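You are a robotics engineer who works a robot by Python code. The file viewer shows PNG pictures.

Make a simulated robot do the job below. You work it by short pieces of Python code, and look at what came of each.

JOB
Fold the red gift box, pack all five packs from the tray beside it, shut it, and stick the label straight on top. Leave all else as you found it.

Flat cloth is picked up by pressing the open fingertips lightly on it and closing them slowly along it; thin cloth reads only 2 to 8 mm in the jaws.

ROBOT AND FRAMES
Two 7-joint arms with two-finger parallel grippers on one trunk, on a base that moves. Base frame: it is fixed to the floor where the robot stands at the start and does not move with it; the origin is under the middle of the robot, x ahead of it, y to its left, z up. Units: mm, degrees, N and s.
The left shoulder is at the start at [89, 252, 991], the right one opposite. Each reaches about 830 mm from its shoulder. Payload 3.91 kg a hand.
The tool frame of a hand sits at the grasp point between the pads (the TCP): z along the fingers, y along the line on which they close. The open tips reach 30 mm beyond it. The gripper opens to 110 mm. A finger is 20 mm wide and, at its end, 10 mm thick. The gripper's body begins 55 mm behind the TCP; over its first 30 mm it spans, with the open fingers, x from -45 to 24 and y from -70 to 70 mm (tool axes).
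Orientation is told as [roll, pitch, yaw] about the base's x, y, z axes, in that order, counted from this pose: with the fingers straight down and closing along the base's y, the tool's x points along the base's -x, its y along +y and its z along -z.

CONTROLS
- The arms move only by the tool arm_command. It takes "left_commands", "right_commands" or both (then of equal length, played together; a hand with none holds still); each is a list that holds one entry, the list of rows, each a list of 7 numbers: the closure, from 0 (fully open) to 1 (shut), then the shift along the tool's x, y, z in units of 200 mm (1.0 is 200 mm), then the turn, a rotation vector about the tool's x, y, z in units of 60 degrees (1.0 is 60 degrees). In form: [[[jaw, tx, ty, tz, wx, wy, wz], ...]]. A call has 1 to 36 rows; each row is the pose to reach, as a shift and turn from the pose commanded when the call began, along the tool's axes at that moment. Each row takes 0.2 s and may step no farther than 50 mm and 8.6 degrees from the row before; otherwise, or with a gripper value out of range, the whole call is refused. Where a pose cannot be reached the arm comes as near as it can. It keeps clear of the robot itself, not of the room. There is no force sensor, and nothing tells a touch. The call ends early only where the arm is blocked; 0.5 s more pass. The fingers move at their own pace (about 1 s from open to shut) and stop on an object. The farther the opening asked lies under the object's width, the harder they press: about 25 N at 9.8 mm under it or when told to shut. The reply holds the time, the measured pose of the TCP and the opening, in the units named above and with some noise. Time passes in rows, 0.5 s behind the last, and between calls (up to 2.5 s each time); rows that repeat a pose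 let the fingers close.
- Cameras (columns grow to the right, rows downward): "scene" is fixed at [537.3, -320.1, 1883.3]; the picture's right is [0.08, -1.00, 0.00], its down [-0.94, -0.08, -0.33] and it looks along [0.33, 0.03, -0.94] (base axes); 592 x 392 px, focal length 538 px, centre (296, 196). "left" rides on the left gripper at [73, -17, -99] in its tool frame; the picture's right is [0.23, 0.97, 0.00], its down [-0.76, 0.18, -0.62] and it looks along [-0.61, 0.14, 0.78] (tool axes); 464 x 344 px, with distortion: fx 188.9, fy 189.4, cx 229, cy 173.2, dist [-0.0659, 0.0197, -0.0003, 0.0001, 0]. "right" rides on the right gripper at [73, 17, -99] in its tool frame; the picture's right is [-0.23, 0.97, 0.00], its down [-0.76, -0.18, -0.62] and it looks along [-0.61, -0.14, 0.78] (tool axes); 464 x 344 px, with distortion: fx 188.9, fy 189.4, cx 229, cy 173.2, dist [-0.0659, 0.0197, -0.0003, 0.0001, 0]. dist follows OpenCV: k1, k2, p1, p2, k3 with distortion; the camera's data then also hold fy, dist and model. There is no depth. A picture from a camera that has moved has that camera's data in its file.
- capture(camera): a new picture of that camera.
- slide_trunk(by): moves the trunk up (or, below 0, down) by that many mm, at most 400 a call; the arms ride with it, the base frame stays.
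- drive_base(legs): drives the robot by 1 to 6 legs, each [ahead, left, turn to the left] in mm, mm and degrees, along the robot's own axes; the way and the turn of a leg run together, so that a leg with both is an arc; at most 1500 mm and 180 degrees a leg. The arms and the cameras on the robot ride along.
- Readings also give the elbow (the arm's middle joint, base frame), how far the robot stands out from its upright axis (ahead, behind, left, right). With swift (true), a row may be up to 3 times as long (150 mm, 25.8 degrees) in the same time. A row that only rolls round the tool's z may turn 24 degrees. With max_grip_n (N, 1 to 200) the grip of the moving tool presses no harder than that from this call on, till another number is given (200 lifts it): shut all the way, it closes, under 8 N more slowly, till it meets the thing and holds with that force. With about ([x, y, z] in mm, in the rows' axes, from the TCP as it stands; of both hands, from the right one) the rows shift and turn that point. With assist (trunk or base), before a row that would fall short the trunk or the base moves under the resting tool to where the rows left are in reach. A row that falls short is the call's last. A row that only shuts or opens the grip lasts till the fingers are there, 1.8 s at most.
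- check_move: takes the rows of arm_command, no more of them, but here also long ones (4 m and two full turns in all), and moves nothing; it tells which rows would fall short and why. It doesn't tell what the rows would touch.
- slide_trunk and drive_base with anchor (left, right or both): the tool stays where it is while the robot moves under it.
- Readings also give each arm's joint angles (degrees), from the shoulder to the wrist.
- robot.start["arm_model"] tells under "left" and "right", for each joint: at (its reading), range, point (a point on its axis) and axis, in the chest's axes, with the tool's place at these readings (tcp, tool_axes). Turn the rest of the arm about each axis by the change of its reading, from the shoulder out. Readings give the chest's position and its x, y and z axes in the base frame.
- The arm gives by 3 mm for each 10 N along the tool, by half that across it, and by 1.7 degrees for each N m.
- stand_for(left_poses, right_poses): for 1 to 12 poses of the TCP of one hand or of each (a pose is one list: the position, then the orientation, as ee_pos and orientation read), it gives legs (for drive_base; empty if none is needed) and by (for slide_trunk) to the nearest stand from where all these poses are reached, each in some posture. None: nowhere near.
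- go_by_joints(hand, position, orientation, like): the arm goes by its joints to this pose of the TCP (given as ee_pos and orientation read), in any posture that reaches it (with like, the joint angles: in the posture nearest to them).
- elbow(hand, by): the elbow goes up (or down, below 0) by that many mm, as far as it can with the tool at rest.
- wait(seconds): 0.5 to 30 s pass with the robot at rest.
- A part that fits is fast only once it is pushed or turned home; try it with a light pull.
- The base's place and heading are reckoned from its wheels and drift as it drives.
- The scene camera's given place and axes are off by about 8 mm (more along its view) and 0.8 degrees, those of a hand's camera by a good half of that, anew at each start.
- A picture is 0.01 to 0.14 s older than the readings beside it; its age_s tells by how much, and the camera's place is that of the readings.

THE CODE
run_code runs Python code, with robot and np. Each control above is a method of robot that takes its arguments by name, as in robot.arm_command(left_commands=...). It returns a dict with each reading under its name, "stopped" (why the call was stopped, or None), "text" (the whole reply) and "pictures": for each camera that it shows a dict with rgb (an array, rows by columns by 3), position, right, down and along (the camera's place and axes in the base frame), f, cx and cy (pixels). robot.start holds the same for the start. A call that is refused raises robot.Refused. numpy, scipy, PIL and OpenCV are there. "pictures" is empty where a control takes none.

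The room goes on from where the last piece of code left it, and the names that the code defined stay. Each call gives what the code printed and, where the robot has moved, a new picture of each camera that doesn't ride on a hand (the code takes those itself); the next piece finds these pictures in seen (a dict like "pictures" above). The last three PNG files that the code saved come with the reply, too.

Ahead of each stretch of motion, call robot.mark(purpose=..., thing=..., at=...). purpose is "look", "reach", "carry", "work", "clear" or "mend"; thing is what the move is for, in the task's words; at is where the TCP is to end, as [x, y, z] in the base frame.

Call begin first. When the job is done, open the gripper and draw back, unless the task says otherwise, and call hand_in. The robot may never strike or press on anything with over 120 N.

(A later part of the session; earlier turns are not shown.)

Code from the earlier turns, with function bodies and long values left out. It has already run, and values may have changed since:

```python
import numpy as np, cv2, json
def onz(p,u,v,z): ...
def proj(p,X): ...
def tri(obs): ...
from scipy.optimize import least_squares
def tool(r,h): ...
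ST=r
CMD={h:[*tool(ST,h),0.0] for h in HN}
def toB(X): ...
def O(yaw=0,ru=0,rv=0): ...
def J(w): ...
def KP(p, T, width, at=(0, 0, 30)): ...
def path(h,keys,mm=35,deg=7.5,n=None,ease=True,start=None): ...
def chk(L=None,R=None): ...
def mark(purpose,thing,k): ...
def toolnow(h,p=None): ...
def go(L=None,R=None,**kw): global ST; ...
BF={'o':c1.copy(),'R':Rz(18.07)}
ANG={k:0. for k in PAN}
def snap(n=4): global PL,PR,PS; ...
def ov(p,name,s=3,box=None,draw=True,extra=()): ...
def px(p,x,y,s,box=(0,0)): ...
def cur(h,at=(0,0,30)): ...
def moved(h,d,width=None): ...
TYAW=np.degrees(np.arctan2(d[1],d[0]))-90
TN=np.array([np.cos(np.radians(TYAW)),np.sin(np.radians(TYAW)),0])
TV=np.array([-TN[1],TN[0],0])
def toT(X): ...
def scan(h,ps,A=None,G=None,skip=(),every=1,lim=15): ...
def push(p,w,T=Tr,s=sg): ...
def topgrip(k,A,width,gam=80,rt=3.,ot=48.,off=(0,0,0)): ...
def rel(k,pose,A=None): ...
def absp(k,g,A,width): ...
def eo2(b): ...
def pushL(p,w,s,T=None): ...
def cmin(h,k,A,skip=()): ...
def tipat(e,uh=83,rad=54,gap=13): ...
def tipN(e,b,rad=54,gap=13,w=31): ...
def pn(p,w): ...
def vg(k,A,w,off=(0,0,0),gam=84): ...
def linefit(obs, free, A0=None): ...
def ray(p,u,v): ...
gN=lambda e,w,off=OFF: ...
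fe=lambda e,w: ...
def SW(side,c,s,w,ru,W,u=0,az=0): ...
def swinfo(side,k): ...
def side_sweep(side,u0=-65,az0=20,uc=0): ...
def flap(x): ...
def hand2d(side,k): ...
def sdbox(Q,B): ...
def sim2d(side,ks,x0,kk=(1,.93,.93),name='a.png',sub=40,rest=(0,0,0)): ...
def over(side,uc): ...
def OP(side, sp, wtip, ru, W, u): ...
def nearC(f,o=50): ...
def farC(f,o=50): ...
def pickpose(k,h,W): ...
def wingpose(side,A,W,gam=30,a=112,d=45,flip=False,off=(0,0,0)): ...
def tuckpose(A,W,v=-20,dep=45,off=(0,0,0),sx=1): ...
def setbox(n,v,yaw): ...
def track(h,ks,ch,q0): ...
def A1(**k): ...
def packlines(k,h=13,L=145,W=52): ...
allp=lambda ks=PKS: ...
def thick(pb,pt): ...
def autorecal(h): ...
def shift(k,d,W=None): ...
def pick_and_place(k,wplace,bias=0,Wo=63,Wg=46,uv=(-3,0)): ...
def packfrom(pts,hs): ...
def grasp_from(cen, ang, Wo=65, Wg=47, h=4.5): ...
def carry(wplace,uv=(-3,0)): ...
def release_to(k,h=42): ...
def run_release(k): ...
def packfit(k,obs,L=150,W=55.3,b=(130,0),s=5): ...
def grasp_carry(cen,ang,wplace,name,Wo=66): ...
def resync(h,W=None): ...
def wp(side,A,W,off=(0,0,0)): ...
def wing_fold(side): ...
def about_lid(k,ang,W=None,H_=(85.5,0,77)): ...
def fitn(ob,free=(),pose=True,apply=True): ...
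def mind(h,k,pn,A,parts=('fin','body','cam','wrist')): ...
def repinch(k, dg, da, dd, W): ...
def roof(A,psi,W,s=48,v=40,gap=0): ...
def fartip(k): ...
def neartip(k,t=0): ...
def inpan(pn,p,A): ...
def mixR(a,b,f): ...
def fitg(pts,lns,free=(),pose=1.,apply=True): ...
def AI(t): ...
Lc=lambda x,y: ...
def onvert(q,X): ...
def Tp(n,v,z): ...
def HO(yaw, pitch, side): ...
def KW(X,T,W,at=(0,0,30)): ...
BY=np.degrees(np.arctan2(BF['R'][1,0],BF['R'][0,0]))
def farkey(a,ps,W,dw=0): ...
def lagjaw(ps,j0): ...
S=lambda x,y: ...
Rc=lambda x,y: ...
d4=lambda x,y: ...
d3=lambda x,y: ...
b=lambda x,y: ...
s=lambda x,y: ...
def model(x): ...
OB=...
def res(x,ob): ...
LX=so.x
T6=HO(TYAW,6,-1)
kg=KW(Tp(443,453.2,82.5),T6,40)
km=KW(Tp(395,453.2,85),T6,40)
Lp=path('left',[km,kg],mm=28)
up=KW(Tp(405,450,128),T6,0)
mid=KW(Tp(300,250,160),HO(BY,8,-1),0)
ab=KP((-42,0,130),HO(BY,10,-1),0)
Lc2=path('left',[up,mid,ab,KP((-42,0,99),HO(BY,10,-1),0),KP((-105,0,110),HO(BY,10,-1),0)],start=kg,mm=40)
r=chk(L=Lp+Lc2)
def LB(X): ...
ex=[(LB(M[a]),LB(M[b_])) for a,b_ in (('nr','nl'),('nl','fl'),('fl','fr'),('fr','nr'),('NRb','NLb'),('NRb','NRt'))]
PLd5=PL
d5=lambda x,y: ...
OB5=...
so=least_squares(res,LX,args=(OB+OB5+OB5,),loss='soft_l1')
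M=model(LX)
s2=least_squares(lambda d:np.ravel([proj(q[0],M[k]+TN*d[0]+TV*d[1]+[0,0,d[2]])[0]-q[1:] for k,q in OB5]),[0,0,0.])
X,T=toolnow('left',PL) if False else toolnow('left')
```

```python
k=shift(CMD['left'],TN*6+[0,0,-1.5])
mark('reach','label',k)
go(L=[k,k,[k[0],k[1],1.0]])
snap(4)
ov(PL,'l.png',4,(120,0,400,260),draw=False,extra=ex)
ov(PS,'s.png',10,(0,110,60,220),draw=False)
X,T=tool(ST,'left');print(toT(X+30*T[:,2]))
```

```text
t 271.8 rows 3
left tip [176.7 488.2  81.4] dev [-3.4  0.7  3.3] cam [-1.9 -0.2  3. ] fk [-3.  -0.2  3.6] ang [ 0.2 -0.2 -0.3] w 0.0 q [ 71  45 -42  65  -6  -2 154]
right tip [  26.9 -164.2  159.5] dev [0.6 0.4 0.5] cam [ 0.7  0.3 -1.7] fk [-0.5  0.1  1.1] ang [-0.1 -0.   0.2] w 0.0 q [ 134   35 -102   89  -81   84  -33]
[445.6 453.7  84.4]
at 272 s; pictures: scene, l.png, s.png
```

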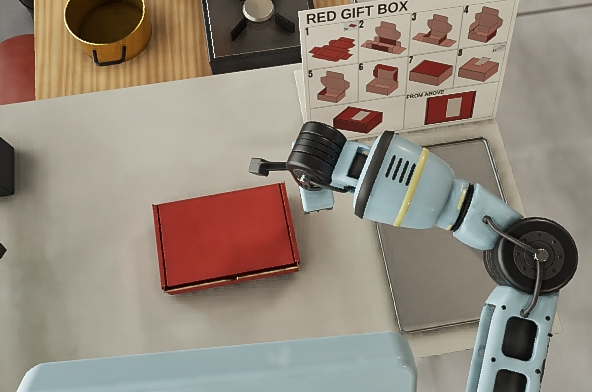

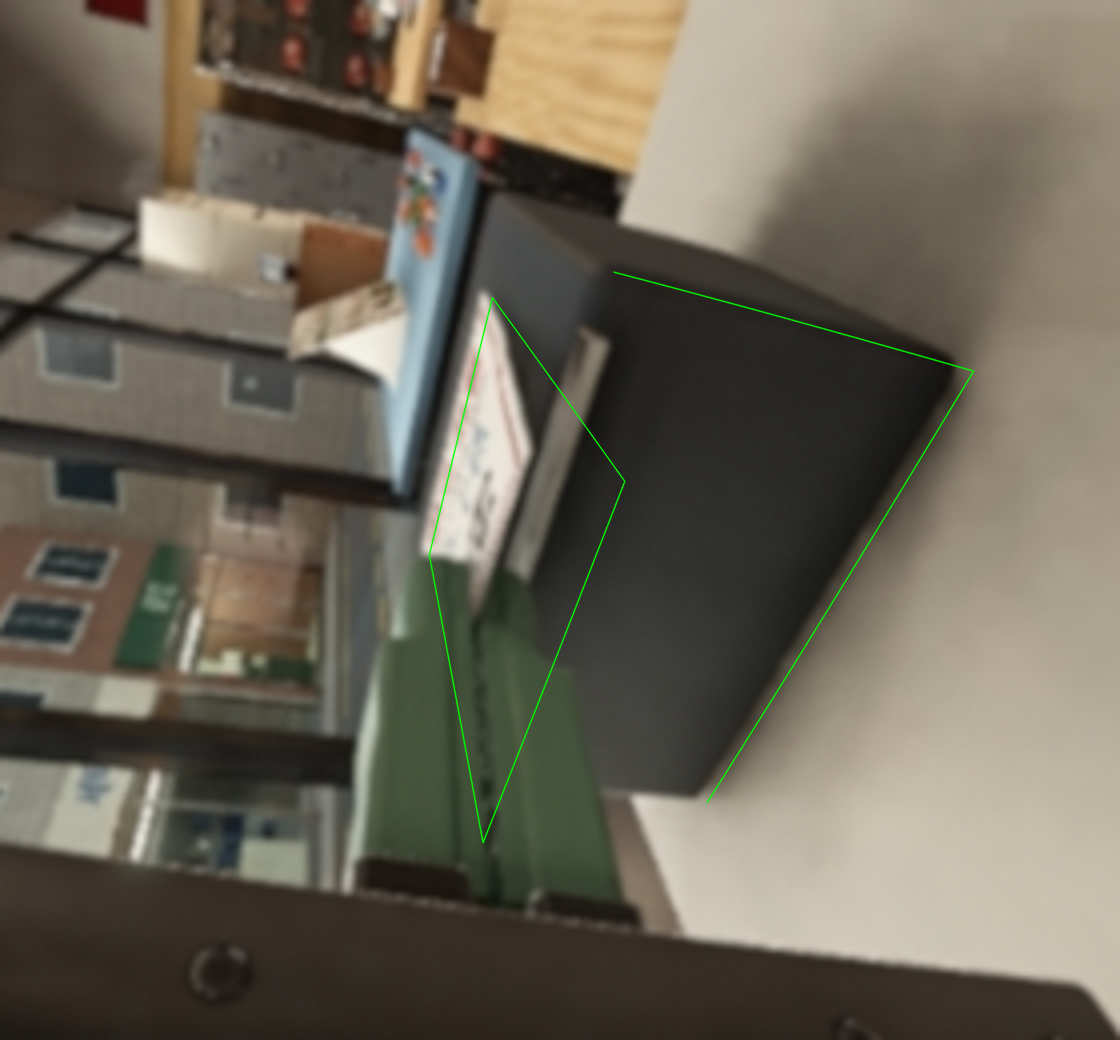

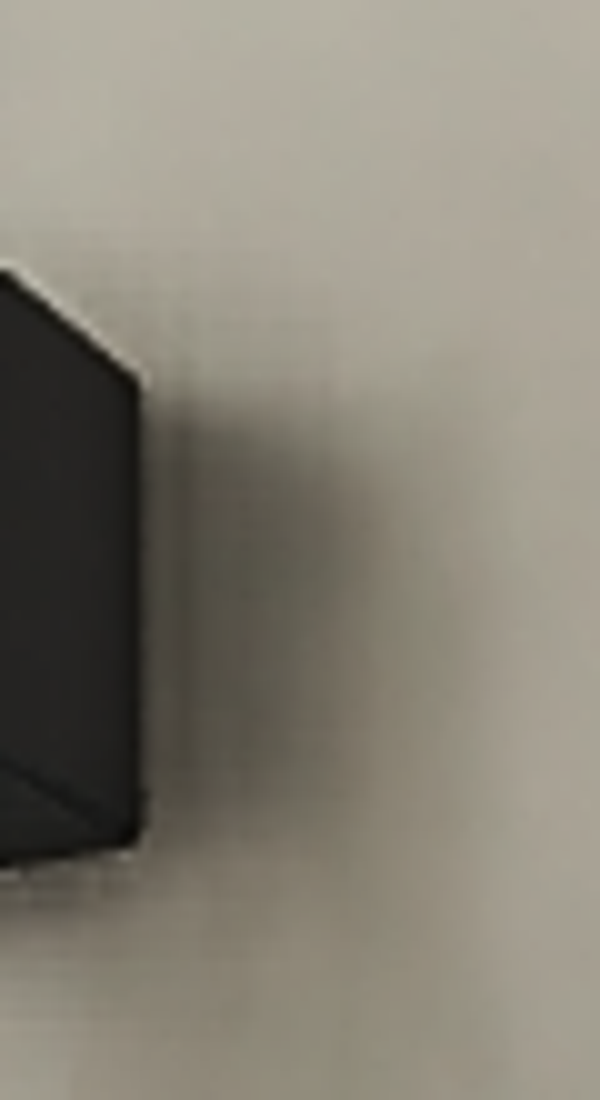

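```python
print(autorecal('left'))
up1=shift(CMD['left'],TN*-6+[0,0,16])
up=shift(CMD['left'],TN*-32+TV*-12+[0,0,52])
c1=KP((55,370,155),HO(BY,7,-1),0);c2=KP((-28,200,158),HO(BY,9,-1),0);c3=KP((-42,60,148),HO(BY,10,-1),0);ab=KP((-42,0,130),HO(BY,10,-1),0)
Lp=[up1]+path('left',[up],start=up1,n=2,ease=False)
L2=path('left',[c1,c2,c3,ab],start=up,mm=40)
chk(L=Lp+L2);scan('left',L2,ANG,every=4,lim=25)
mark('carry','label',ab)
go(L=Lp)
snap(4)
ov(PL,'l.png',4,(120,0,400,260),draw=False,extra=ex)
```

```text
[-2.8  0.1  3.3]
CHECK every row is in reach
l 0 {} q[ 60  50 -28  87  18 -17 128] err0 mg44
l 4 {} q[ 40  27  -5 119  10 -45 109] err0 mg25
l 8 {} q[ 33   6 -16 135 -13 -59 105] err0 mg9
l 12 {} q[ 38  -3 -43 126 -41 -67 122] err0 mg18
l 14 {} q[ 41  -5 -51 117 -48 -69 132] err0 mg18
t 272.8 rows 3
left tip [147.7 476.1 134.2] dev [2.5 0.  0.8] cam [ 1.8 -0.3 -0.2] fk [ 1.7 -0.9  0.9] ang [ 0.2 -0.2 -0.2] w 0.1 q [ 69  54 -42  81   4 -12 149]
right tip [  26.6 -164.2  159.5] dev [0.4 0.4 0.5] cam [ 0.5  0.3 -1.8] fk [-0.4  0.2  1. ] ang [-0.1  0.1  0.2] w 0.0 q [ 134   35 -102   89  -81   84  -33]
at 273 s; pictures: scene, l.png
```

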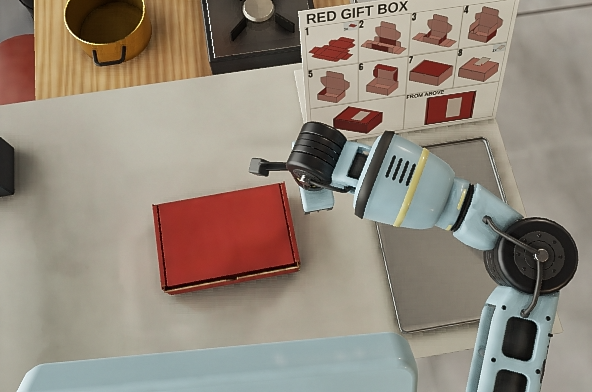

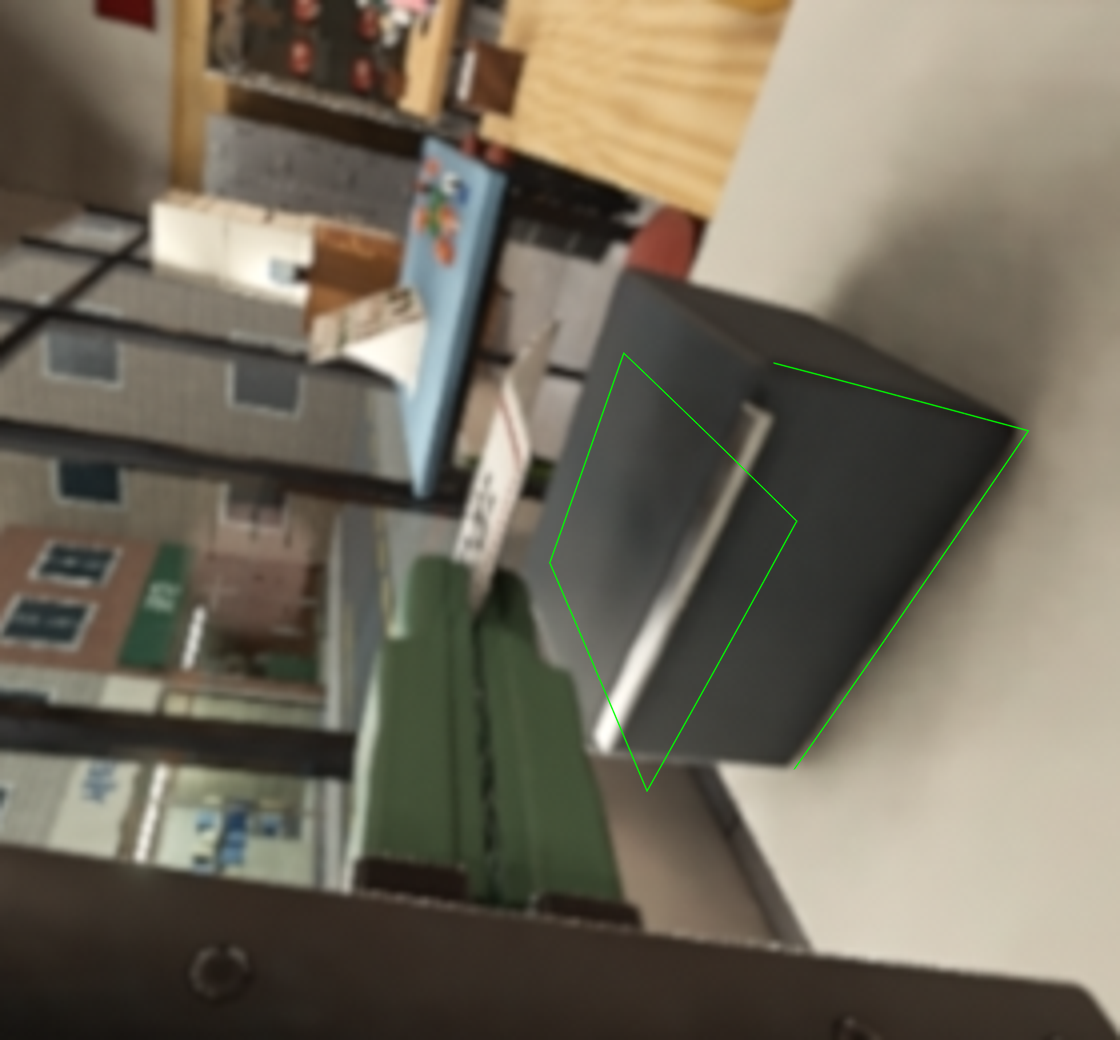

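```python
ov(PL,'l.png',10,(215,60,285,170),draw=False)
X,T=toolnow('left')
def intool(q,xt,X,T):
    o,d=ray(*q);o=T.T@(o-X);d=T.T@d;return o+d*(xt-o[0])/d[0]
for p in ((531,455),(505,380),(557,320)): print(intool(px(PL,*p,4,(120,0)),38.5,X,T))
```

```text
[38.5 -0.5  8.2]
[38.5 -1.4 43.1]
[ 38.5  17.3 111.2]
at 273 s; pictures: l.png
```

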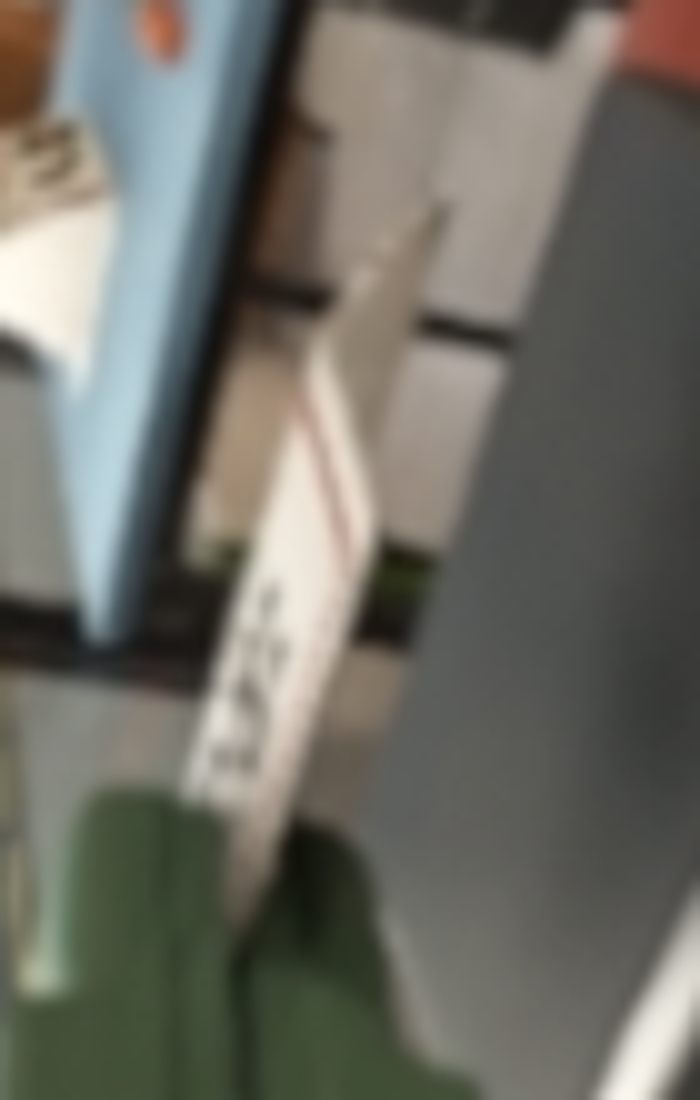

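```python
c1=KP((55,370,165),HO(BY,6,-1),0);c2=KP((-28,200,168),HO(BY,6,-1),0);c3=KP((-38,60,156),HO(BY,7,-1),0);ab=KP((-35,0,140),HO(BY,8,-1),0)
L2=path('left',[c1,c2,c3,ab],mm=38)
L2=L2[:-1]+path('left',[ab],start=L2[-2],n=2,ease=False)
chk(L=L2)
mark('carry','label',ab)
go(L=L2)
snap(6)
ov(PS,'s.png',6,(140,170,320,330),draw=False)
ov(PL,'l.png',4,(120,0,400,260),draw=False)
ov(PR,'r.png',2,draw=False)
```

```text
CHECK every row is in reach
t 276.5 rows 17
left tip [-36.9   1.2 137.5] dev [-1.9  1.3 -2.6] cam [-1.1  0.5 -1.5] fk [-2.7  1.7 -2. ] ang [ 0.1 -0.2 -0.3] w 0.1 q [ 51   2 -58 117 -45 -76 141]
right tip [  26.7 -164.3  159.6] dev [0.4 0.3 0.6] cam [ 0.4  0.3 -1.6] fk [-0.4  0.   1.5] ang [-0.1 -0.   0.2] w 0.0 q [ 134   35 -102   89  -81   84  -33]
at 277 s; pictures: scene, s.png, l.png, r.png
```

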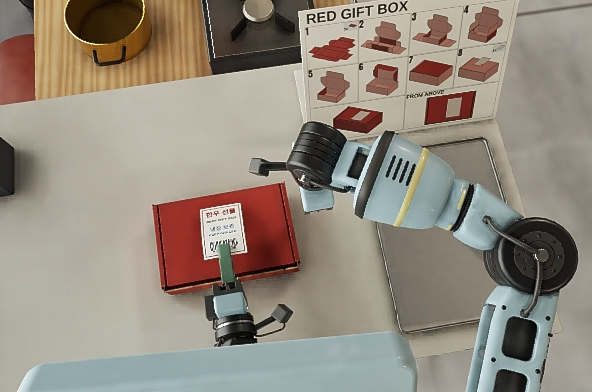

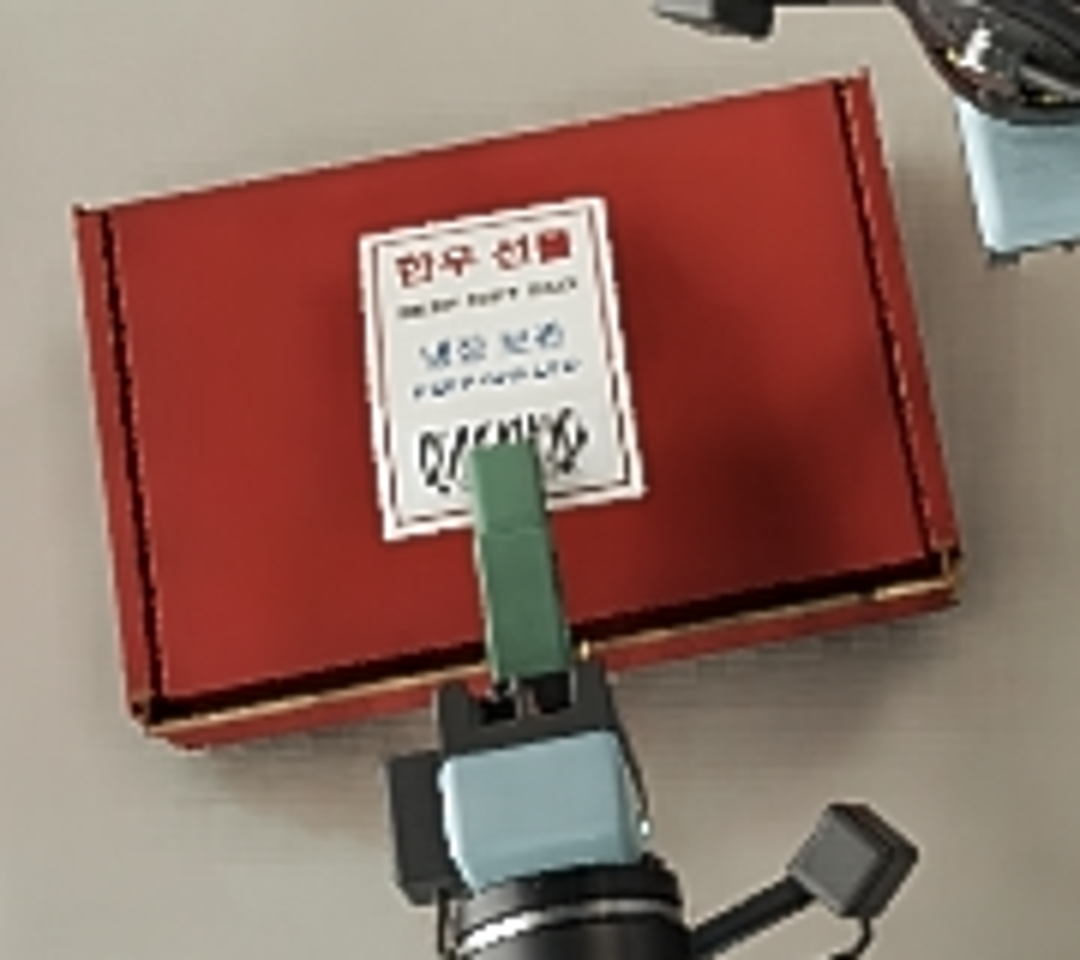

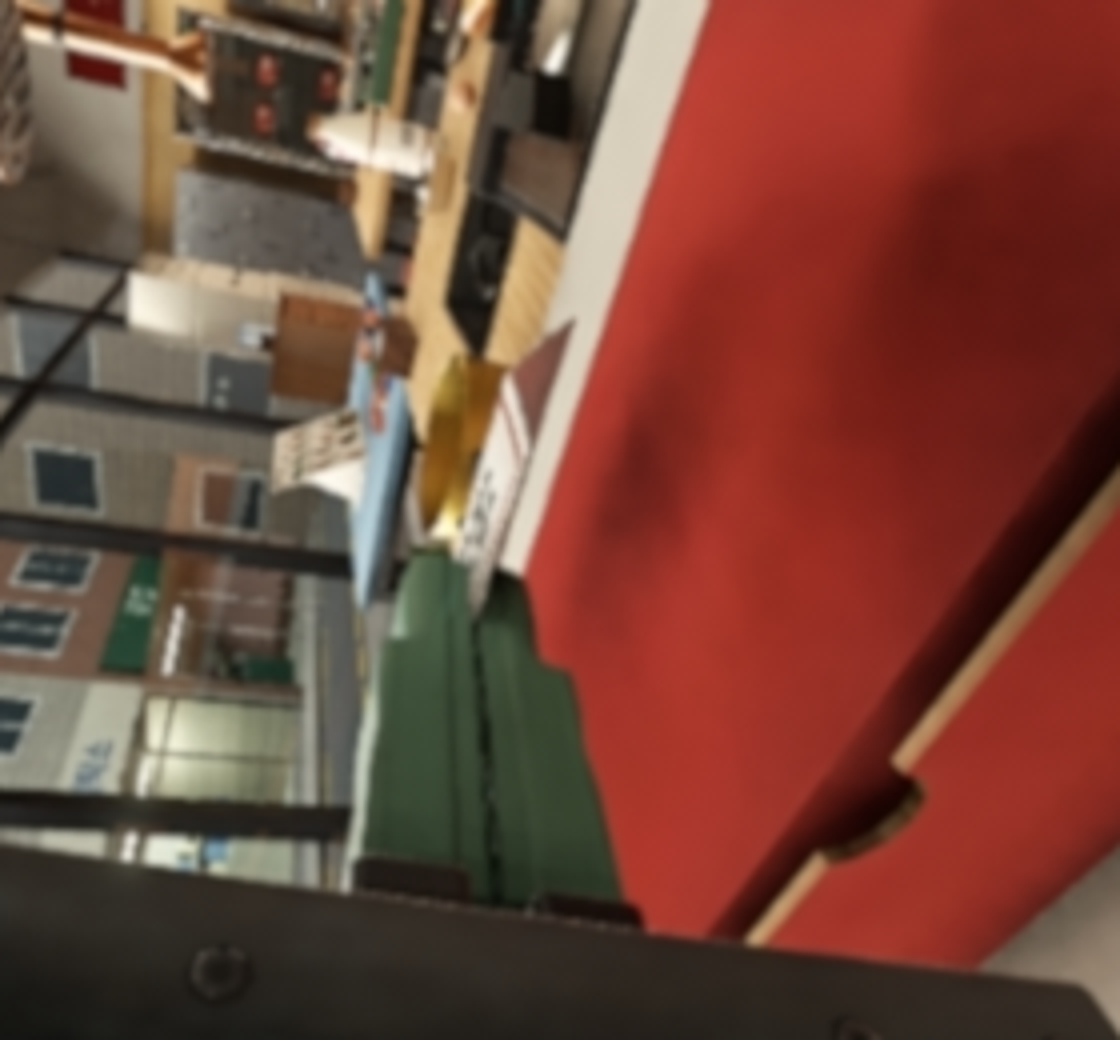

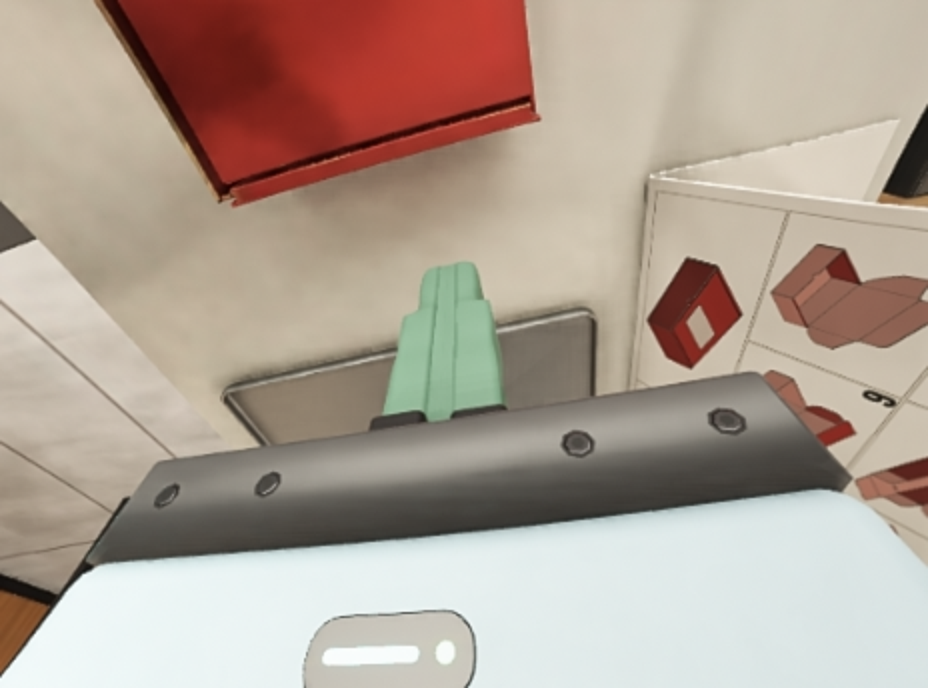

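```python
from scipy.ndimage import map_coordinates
def edgepts(p,a,b,chan,sign,half=3.,n=40,t0=.08,t1=.92,skip=None):
    im=chan(p['rgb'].astype(float));a=np.array(a[1:]);b=np.array(b[1:]);d=(b-a)/np.linalg.norm(b-a);nn=np.array([-d[1],d[0]]);out=[]
    s=np.linspace(-half,half,61)
    for t in np.linspace(t0,t1,n):
        if skip and skip[0]<t<skip[1]: continue
        c=a+(b-a)*t;P=c+s[:,None]*nn;v=map_coordinates(im,[P[:,1],P[:,0]],order=3);g=np.gradient(v)*sign;g=np.maximum(g-.4*g.max(),0)
        if g.sum()>0: out.append(c+nn*(g@s)/g.sum())
    return np.array(out)
def lineB(p,Q,w):
    X=np.array([toB(onz(p,*q,BF['o'][2]+(w if np.isscalar(w) else w[0]+(w[1]-w[0])*i/(len(Q)-1))))[:2] for i,q in enumerate(Q)]);c=X.mean(0);d=np.linalg.svd(X-c)[2][0]
    ang=(np.degrees(np.arctan2(d[1],d[0]))+45)%90-45;return c.round(1),round(ang,2),round(float(np.std((X-c)@[-d[1],d[0]])),2)
S=lambda x,y:px(PS,x,y,6,(140,170));G=lambda im:im[...,1];Rd=lambda im:im[...,0]
print('lid far',lineB(PS,edgepts(PS,S(112,210),S(836,82),G,-1),81))
print('lid near',lineB(PS,edgepts(PS,S(165,697),S(925,553),Rd,-1,half=2,skip=(.36,.58)),80))
print('lid left',lineB(PS,edgepts(PS,S(112,210),S(165,697),Rd,-1,half=1.5),81))
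print('lid right',lineB(PS,edgepts(PS,S(836,82),S(925,553),Rd,1,half=1.5),81))
print('box left',lineB(PS,edgepts(PS,S(75,208),S(130,705),G,1),81))
print('box right',lineB(PS,edgepts(PS,S(868,72),S(958,545),G,-1),81))
print('lab far',lineB(PS,edgepts(PS,S(360,235),S(604,196),G,1,half=2),101))
print('lab near',lineB(PS,edgepts(PS,S(385,541),S(647,495),G,-1,half=2,skip=(.28,.68)),140))
print('lab left',lineB(PS,edgepts(PS,S(360,235),S(385,541),G,-1,half=2),(106,140)))
print('lab right',lineB(PS,edgepts(PS,S(604,196),S(647,495),G,1,half=2),(106,140)))
for nm,p,w in (('fl',(360,235),101),('fr',(604,196),101),('nr',(647,495),140),('nl',(385,541),140),('fingL',(470,448),148),('fingR',(540,440),148)): print(nm,toB(onz(*S(*p),BF['o'][2]+w)))
X,T=toolnow('left')
for p,q,w in (((531,455),(647,495),0),((574,319),(604,196),0)):
    P,e=tri([px(PL,*p,4,(120,0)),S(*q)]);print(toB(P),e,T.T@(P-X))
print(toB(X+30*T[:,2]),(BF['R'].T@T).T)
```

```text
lid far (array([80.5,  2.1]), np.float64(0.36), 0.29)
lid near (array([-78.3,  -1.3]), np.float64(0.4), 0.29)
lid left (array([ -1.5, 118.4]), np.float64(0.42), 0.27)
lid right (array([   0.5, -114.4]), np.float64(0.46), 0.21)
box left (array([ -0.5, 129.2]), np.float64(0.46), 0.24)
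box right (array([   1.6, -126.3]), np.float64(0.54), 0.28)
lab far (array([49. ,  1.3]), np.float64(0.15), 0.31)
lab near (array([-56.8,  -0.4]), np.float64(0.09), 0.22)
lab left (array([-5.9, 39.6]), np.float64(0.51), 0.33)
lab right (array([ -6.4, -36.4]), np.float64(0.11), 0.24)
fl [ 49.3  39.4 101. ]
fr [ 48.4 -36.9 101. ]
nr [-57.3 -37.3 140. ]
nl [-57.2  39.  140. ]
fingL [-36.4  10.4 148. ]
fingR [-37.7  -9.7 148. ]
[-57.6 -37.7 141.9] [0.4, 0.4] [38.1 -0.4  8.1]
[ 47.4 -37.6 104.4] [0.6, 0.6] [ 38.1  22.7 117.2]
[-36.    0.4 138.7] [[ 0.  -1.  -0. ]
 [-0.1  0.  -1. ]
 [ 1.   0.  -0.1]]
at 277 s; pictures: none, as the robot has not moved
```

```python
def onu(q,u):
    o,d=ray(*q);o=toB(o);d=d@BF['R'];return o+d*(u-o[0])/d[0]
Lc=lambda x,y:px(PL,x,y,4,(120,0))
print('lid front',onu(Lc(712,935),-78.5),onu(Lc(1118,367),-78.0))
print('lid back',onu(Lc(527,572),80),onu(Lc(707,2),81))
print('wall top',onu(Lc(745,937),-87),onu(Lc(1118,465),-86.5))
Rr=lambda x,y:px(PR,x,y,5,(30,0))
ov(PR,'r.png',5,(30,0,290,130),draw=False)
for a,b_ in (((403,462),(925,553)),((1170,243),(836,82)),((1198,297),(868,72)),((430,522),(958,545))):
    P,e=tri([Rr(*a),S(*b_)]);print(toB(P),e)
```

```text
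lid front [-78.5  42.9  82.2] [-78.  -68.2  84.2]
lid back [80.  53.4 81.2] [  81.  -109.9   83.6]
wall top [-87.   30.7  85.5] [-86.5 -59.8  85.2]
[ -76.5 -116.7   82.6] [1.0, 1.0]
[  75.6 -115.2   94.4] [0.6, 0.6]
[  82.4 -126.6   81.4] [1.0, 1.0]
[ -76.3 -127.6   85.7] [1.6, 1.6]
at 277 s; pictures: r.png
```

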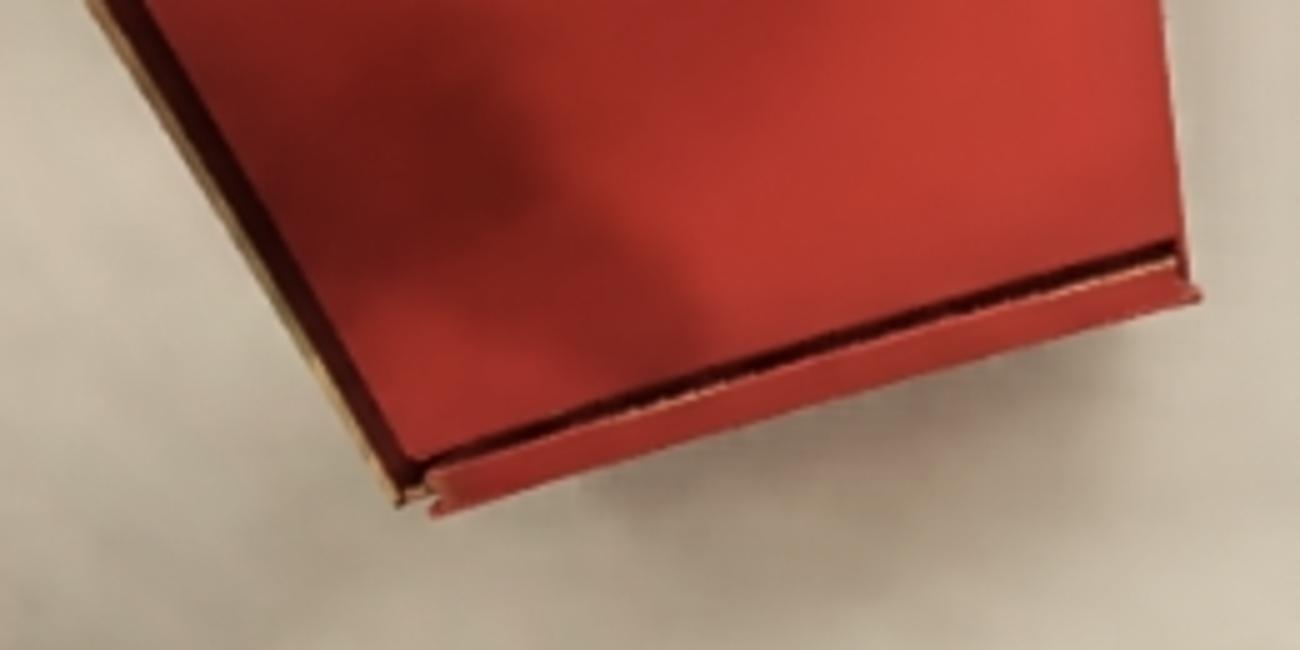

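```python
print(autorecal('left'),autorecal('right'))
Tl=HO(BY+.3,8,-1)
Lp=[KP(p,Tl,0) for p in ((-31,1.3,128),(-29.5,1.3,118),(-31.5,1.3,108),(-33,1.3,101),(-33.3,1.3,98.5))]
Tr=O(-90,0,-2)
rh=KP((39,1.5,110),Tr,0)
Rp=path('right',[KP((36,-45,145),Tr,0),rh],mm=36)
print(len(Rp));chk(Lp,Rp)
mark('carry','label',Lp[-1])
go(Lp,Rp)
print(autorecal('right'))
snap(5)
ov(PS,'s.png',6,(140,170,320,330),draw=False)
ov(PL,'l.png',4,(120,0,400,260),draw=False)
ov(PR,'r.png',3,(60,0,400,250),draw=False)
```

```text
[-1.9  1.2 -2. ] [0.1 0.2 0.2]
6
CHECK every row is in reach
t 278.2 rows 6
left tip [-33.6   0.2  97.5] dev [-0.3 -0.8 -1.1] cam [ 1.2 -0.4 -0.7] fk [-0.1 -0.5  0. ] ang [ 0.1 -0.2 -0.6] w 0.1 q [ 49   4 -59 113 -48 -72 146]
right tip [ 36.3   3.5 111.9] dev [-2.7  2.   1.9] cam [-2.1  1.2  0.7] fk [-3.1  2.   2.6] ang [-0.1 -0.   0. ] w 0.0 q [ 126    8 -101   66  -81   84  -29]
[-2.7  1.7  1.7]
at 278 s; pictures: scene, s.png, l.png, r.png
```

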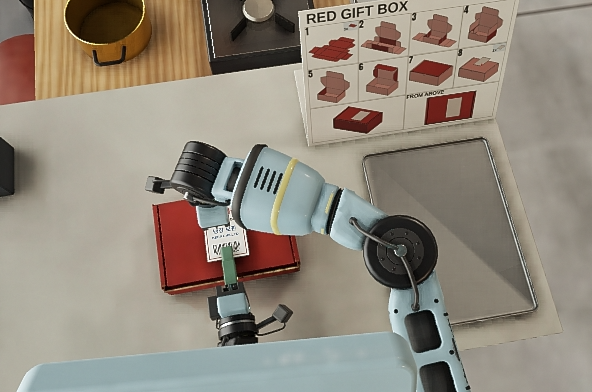

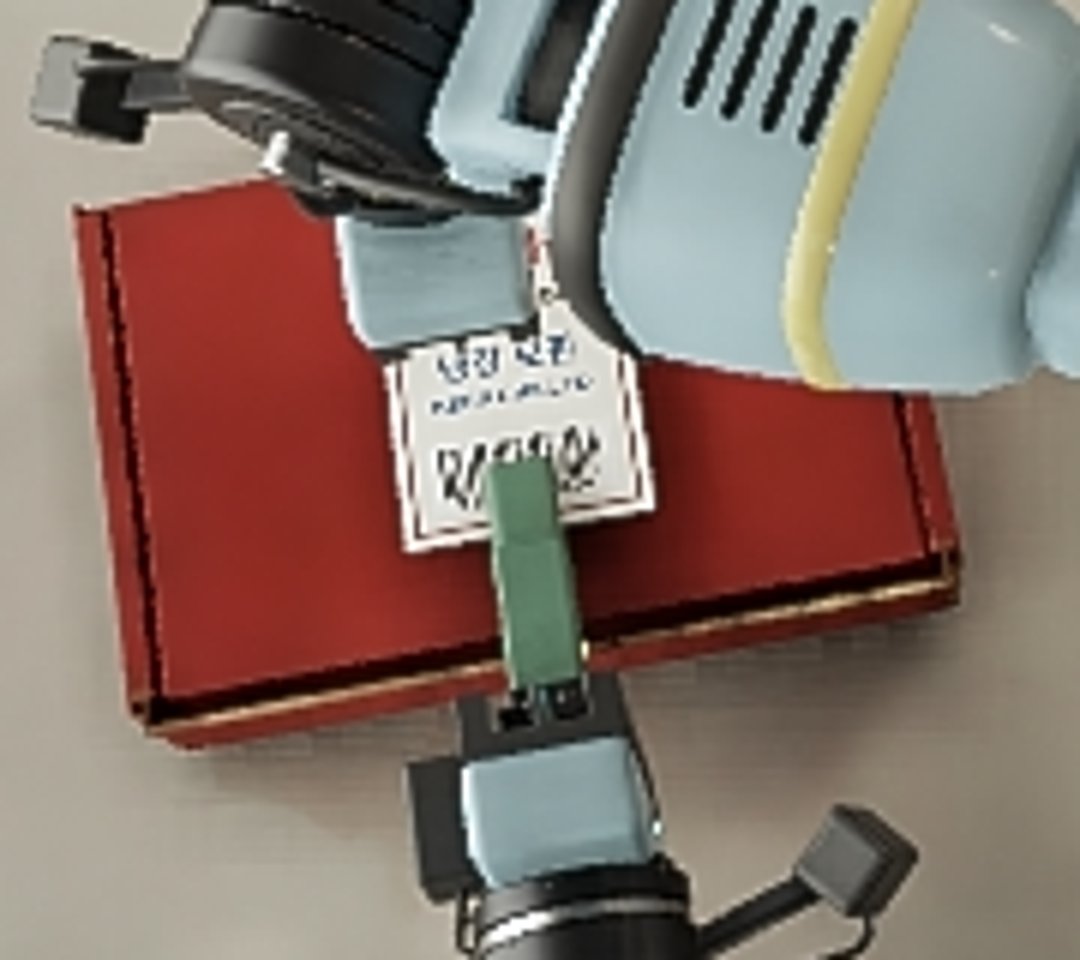

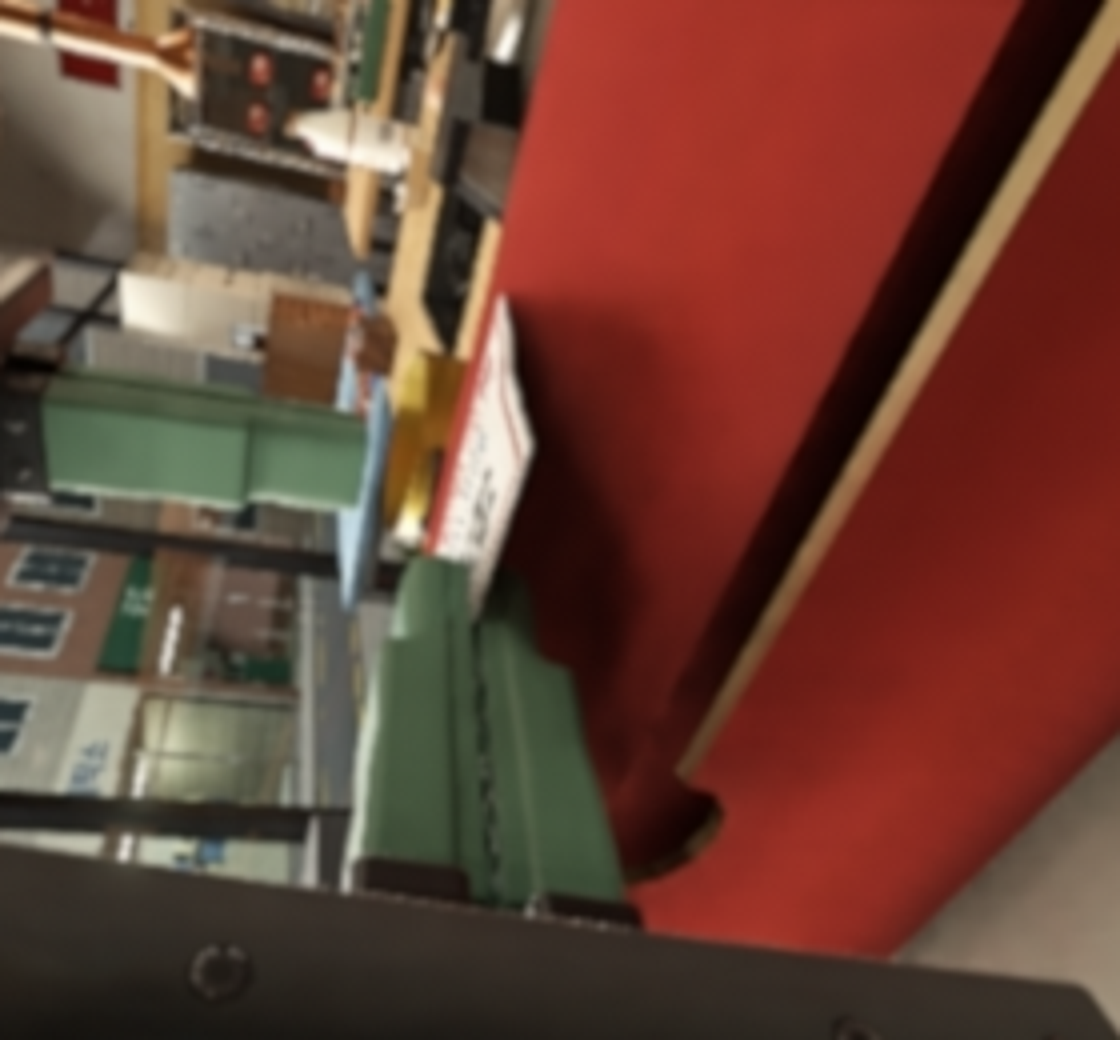

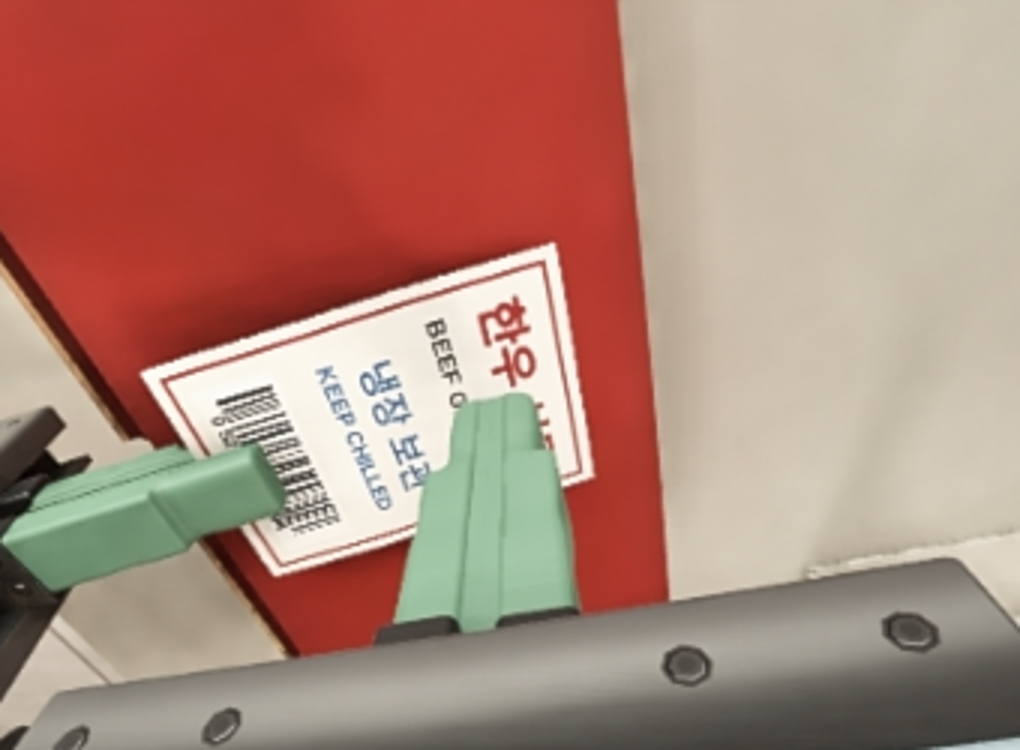

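```python
Rc=lambda x,y:px(PR,x,y,3,(60,0));Lc=lambda x,y:px(PL,x,y,4,(120,0));S=lambda x,y:px(PS,x,y,6,(140,170))
for nm,ob_ in (('fr',[Rc(594,477),Lc(502,293)]),('nr',[Rc(276,577),Lc(533,447),S(657,508)]),('nl',[Rc(140,371),S(405,553)])):
    P,e=tri(ob_);print(nm,toB(P),e)
print('lid back',lineB(PR,edgepts(PR,Rc(617,0),Rc(669,598),G,-1),81))
print('lab far',lineB(PR,edgepts(PR,Rc(555,242),Rc(594,477),G,1,half=1.5),81))
print('lab near sc',lineB(PS,edgepts(PS,S(405,553),S(657,508),G,-1,half=2,skip=(.28,.68)),101))
for w in (79,81,83): print(w,[toB(onz(*Rc(*p),BF['o'][2]+w))[:2] for p in ((555,242),(594,477),(617,0),(669,598))])
print(cur('right'))
```

```text
fr [ 60.  -38.7  81.2] [0.3, 0.3]
nr [-51.2 -38.4 100. ] [1.0, 0.4, 1.0]
nl [-51.5  37.6  98.8] [1.2, 1.2]
lid back (array([81.7, 10.2]), np.float64(0.38), 0.1)
lab far (array([60.1,  2.7]), np.float64(0.06), 0.13)
lab near sc (array([-52.4,  -1.1]), np.float64(-0.03), 0.23)
79 [array([60.1, 36.2]), array([ 60.1, -40. ]), array([81.7, 81.2]), array([  82.5, -107.2])]
81 [array([60. , 36.7]), array([ 60. , -38.6]), array([81.3, 81.1]), array([  82.1, -104.9])]
83 [array([59.9, 37.2]), array([ 59.8, -37.1]), array([80.9, 81. ]), array([  81.7, -102.6])]
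[ 36.3   3.2 111.7]
at 278 s; pictures: none, as the robot has not moved
```

```python
Rp=[KP((u,v,w),Tr,0) for u,v,w in ((39,1,97),(40,0,86),(40,0,80.5),(40,0,78.5))]
mark('work','label',Rp[-1])
go(R=Rp)
snap(4)
ov(PS,'s.png',6,(140,170,320,330),draw=False)
ov(PL,'l.png',4,(120,0,400,260),draw=False)
ov(PR,'r.png',3,(60,0,400,250),draw=False)
```

```text
t 279.1 rows 4
left tip [-33.4   0.2  97.3] dev [-0.1 -1.1 -1.4] cam [ 1.3 -2.2 -0.9] fk [ 0.6 -1.5  0.1] ang [ 0.1 -0.3 -0.1] w 0.1 q [ 48   3 -60 112 -49 -72 147]
right tip [38.8 -1.5 81.2] dev [-1.2 -1.5  2.7] cam [-0.2 -1.7  1.4] fk [ 0.2 -0.9  2.7] ang [-0.1 -0.   0.1] w 0.0 q [ 124    8 -103   65  -82   80  -30]
at 279 s; pictures: scene, s.png, l.png, r.png
```

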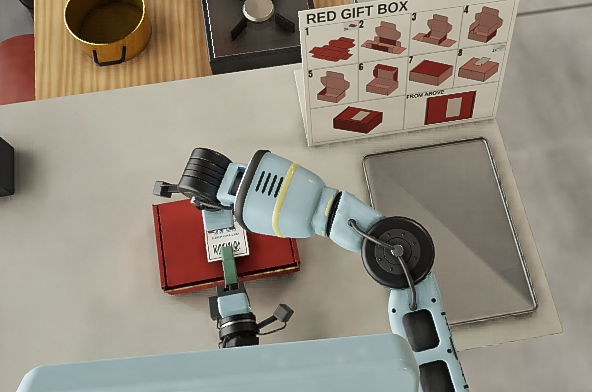

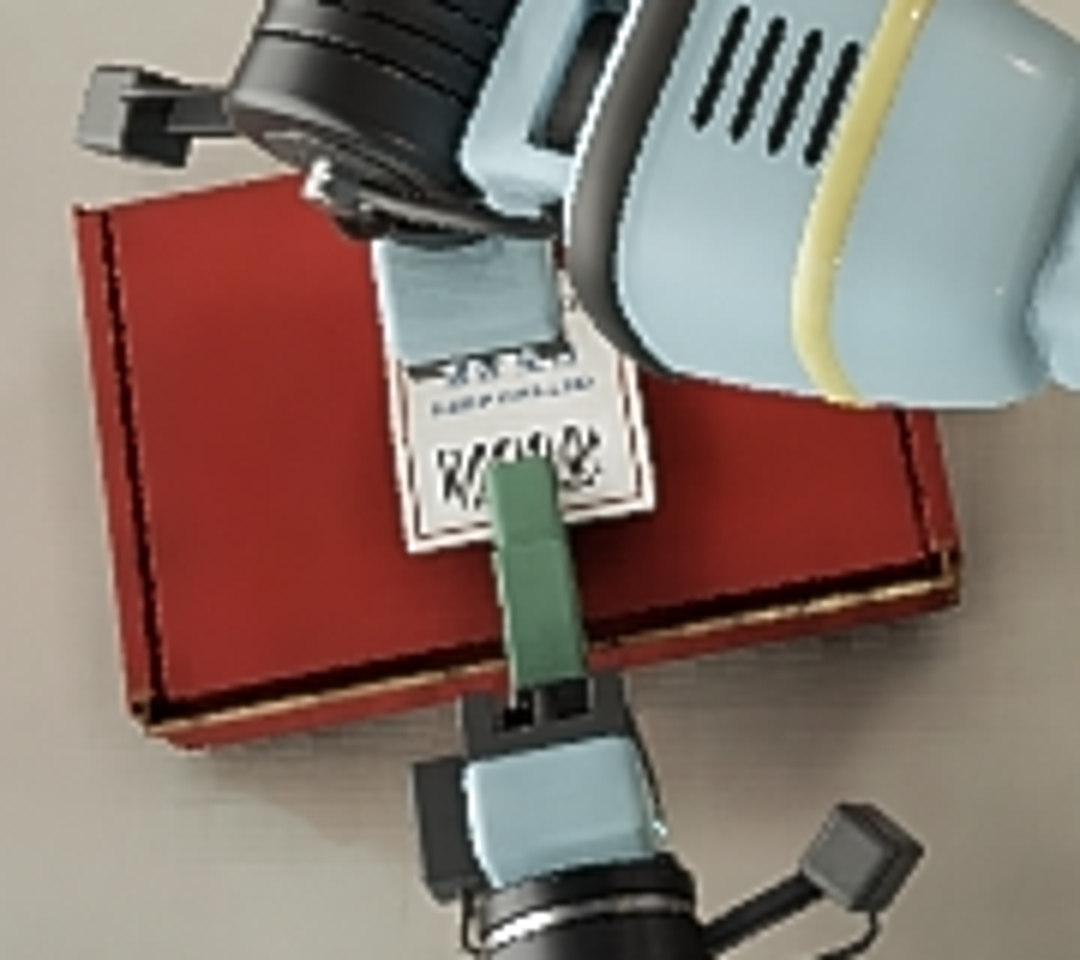

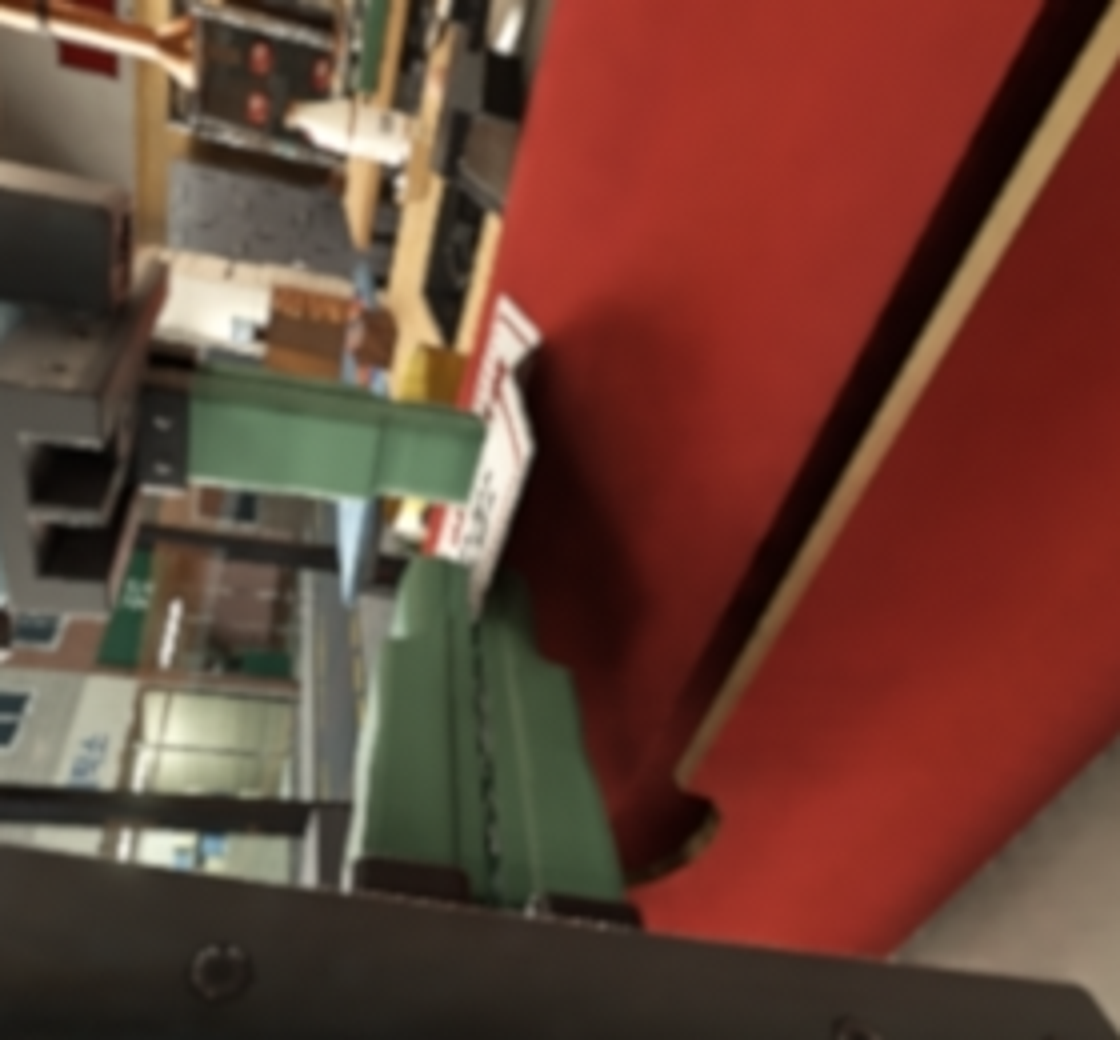

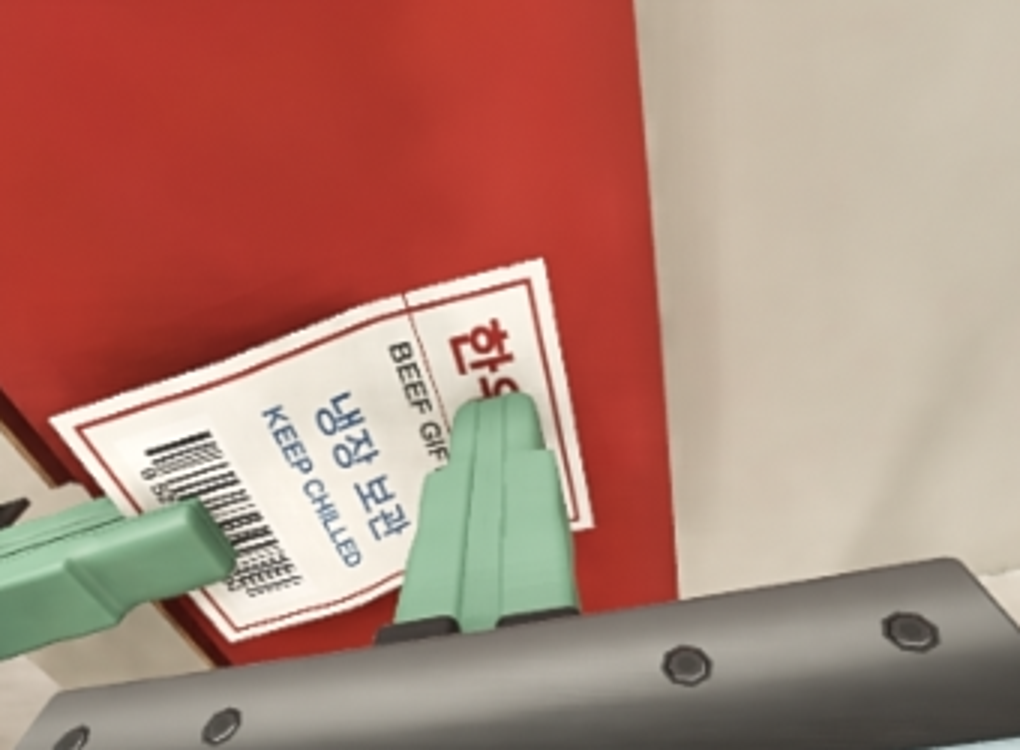

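```python
l1=moved('left',(0,0,3.5),0);l2=moved('left',(-4,0,4.5),11);l3=moved('left',(-26,0,7),11);l4=moved('left',(-55,3,14),11)
rest=KP((-45,275,220),HO(BY+5,32,-1),90)
ks=[KP((-103,65,150),HO(BY,15,-1),40),KP((-72,190,205),HO(BY+3,27,-1),75),rest]
Lp=[l1,l2,l3,l4]+path('left',ks,start=l4,mm=42,ease=False)
Lp=Lp[:-1]+path('left',[rest],start=Lp[-2],n=2,ease=False)
Lp[-1][2]=Lp[-2][2]=J(90)
print([round(110*(1-p[2])) for p in Lp]);chk(L=Lp);scan('left',Lp,ANG,every=4,lim=20)
```

```text
[0, 11, 11, 11, 26, 40, 50, 59, 69, 77, 84, 90, 90]
CHECK every row is in reach
l 0 {'fin-front': 13, 'fin-lid': 9, 'fin-tuck': 15} q[ 38  -5 -49 113 -53 -61 136] err0 mg18
l 1 {'fin-front': 8, 'fin-lid': 5, 'fin-tuck': 10} q[ 36  -5 -49 113 -53 -60 135] err0 mg18
l 2 {'fin-front': 7, 'fin-lid': 11, 'fin-tuck': 12} q[ 33  -5 -50 117 -55 -61 134] err0 mg18
l 3 {'fin-front': 19} q[ 30  -4 -53 122 -58 -63 133] err0 mg19
l 4 {} q[ 31  -2 -50 130 -49 -70 125] err0 mg14
l 8 {} q[ 44  -7 -23 144 -21 -97  97] err0 mg0
l 12 {'arm-table': 14} q[  58  -15    5  138  -12 -108   75] err0 mg6
at 279 s; pictures: scene
```

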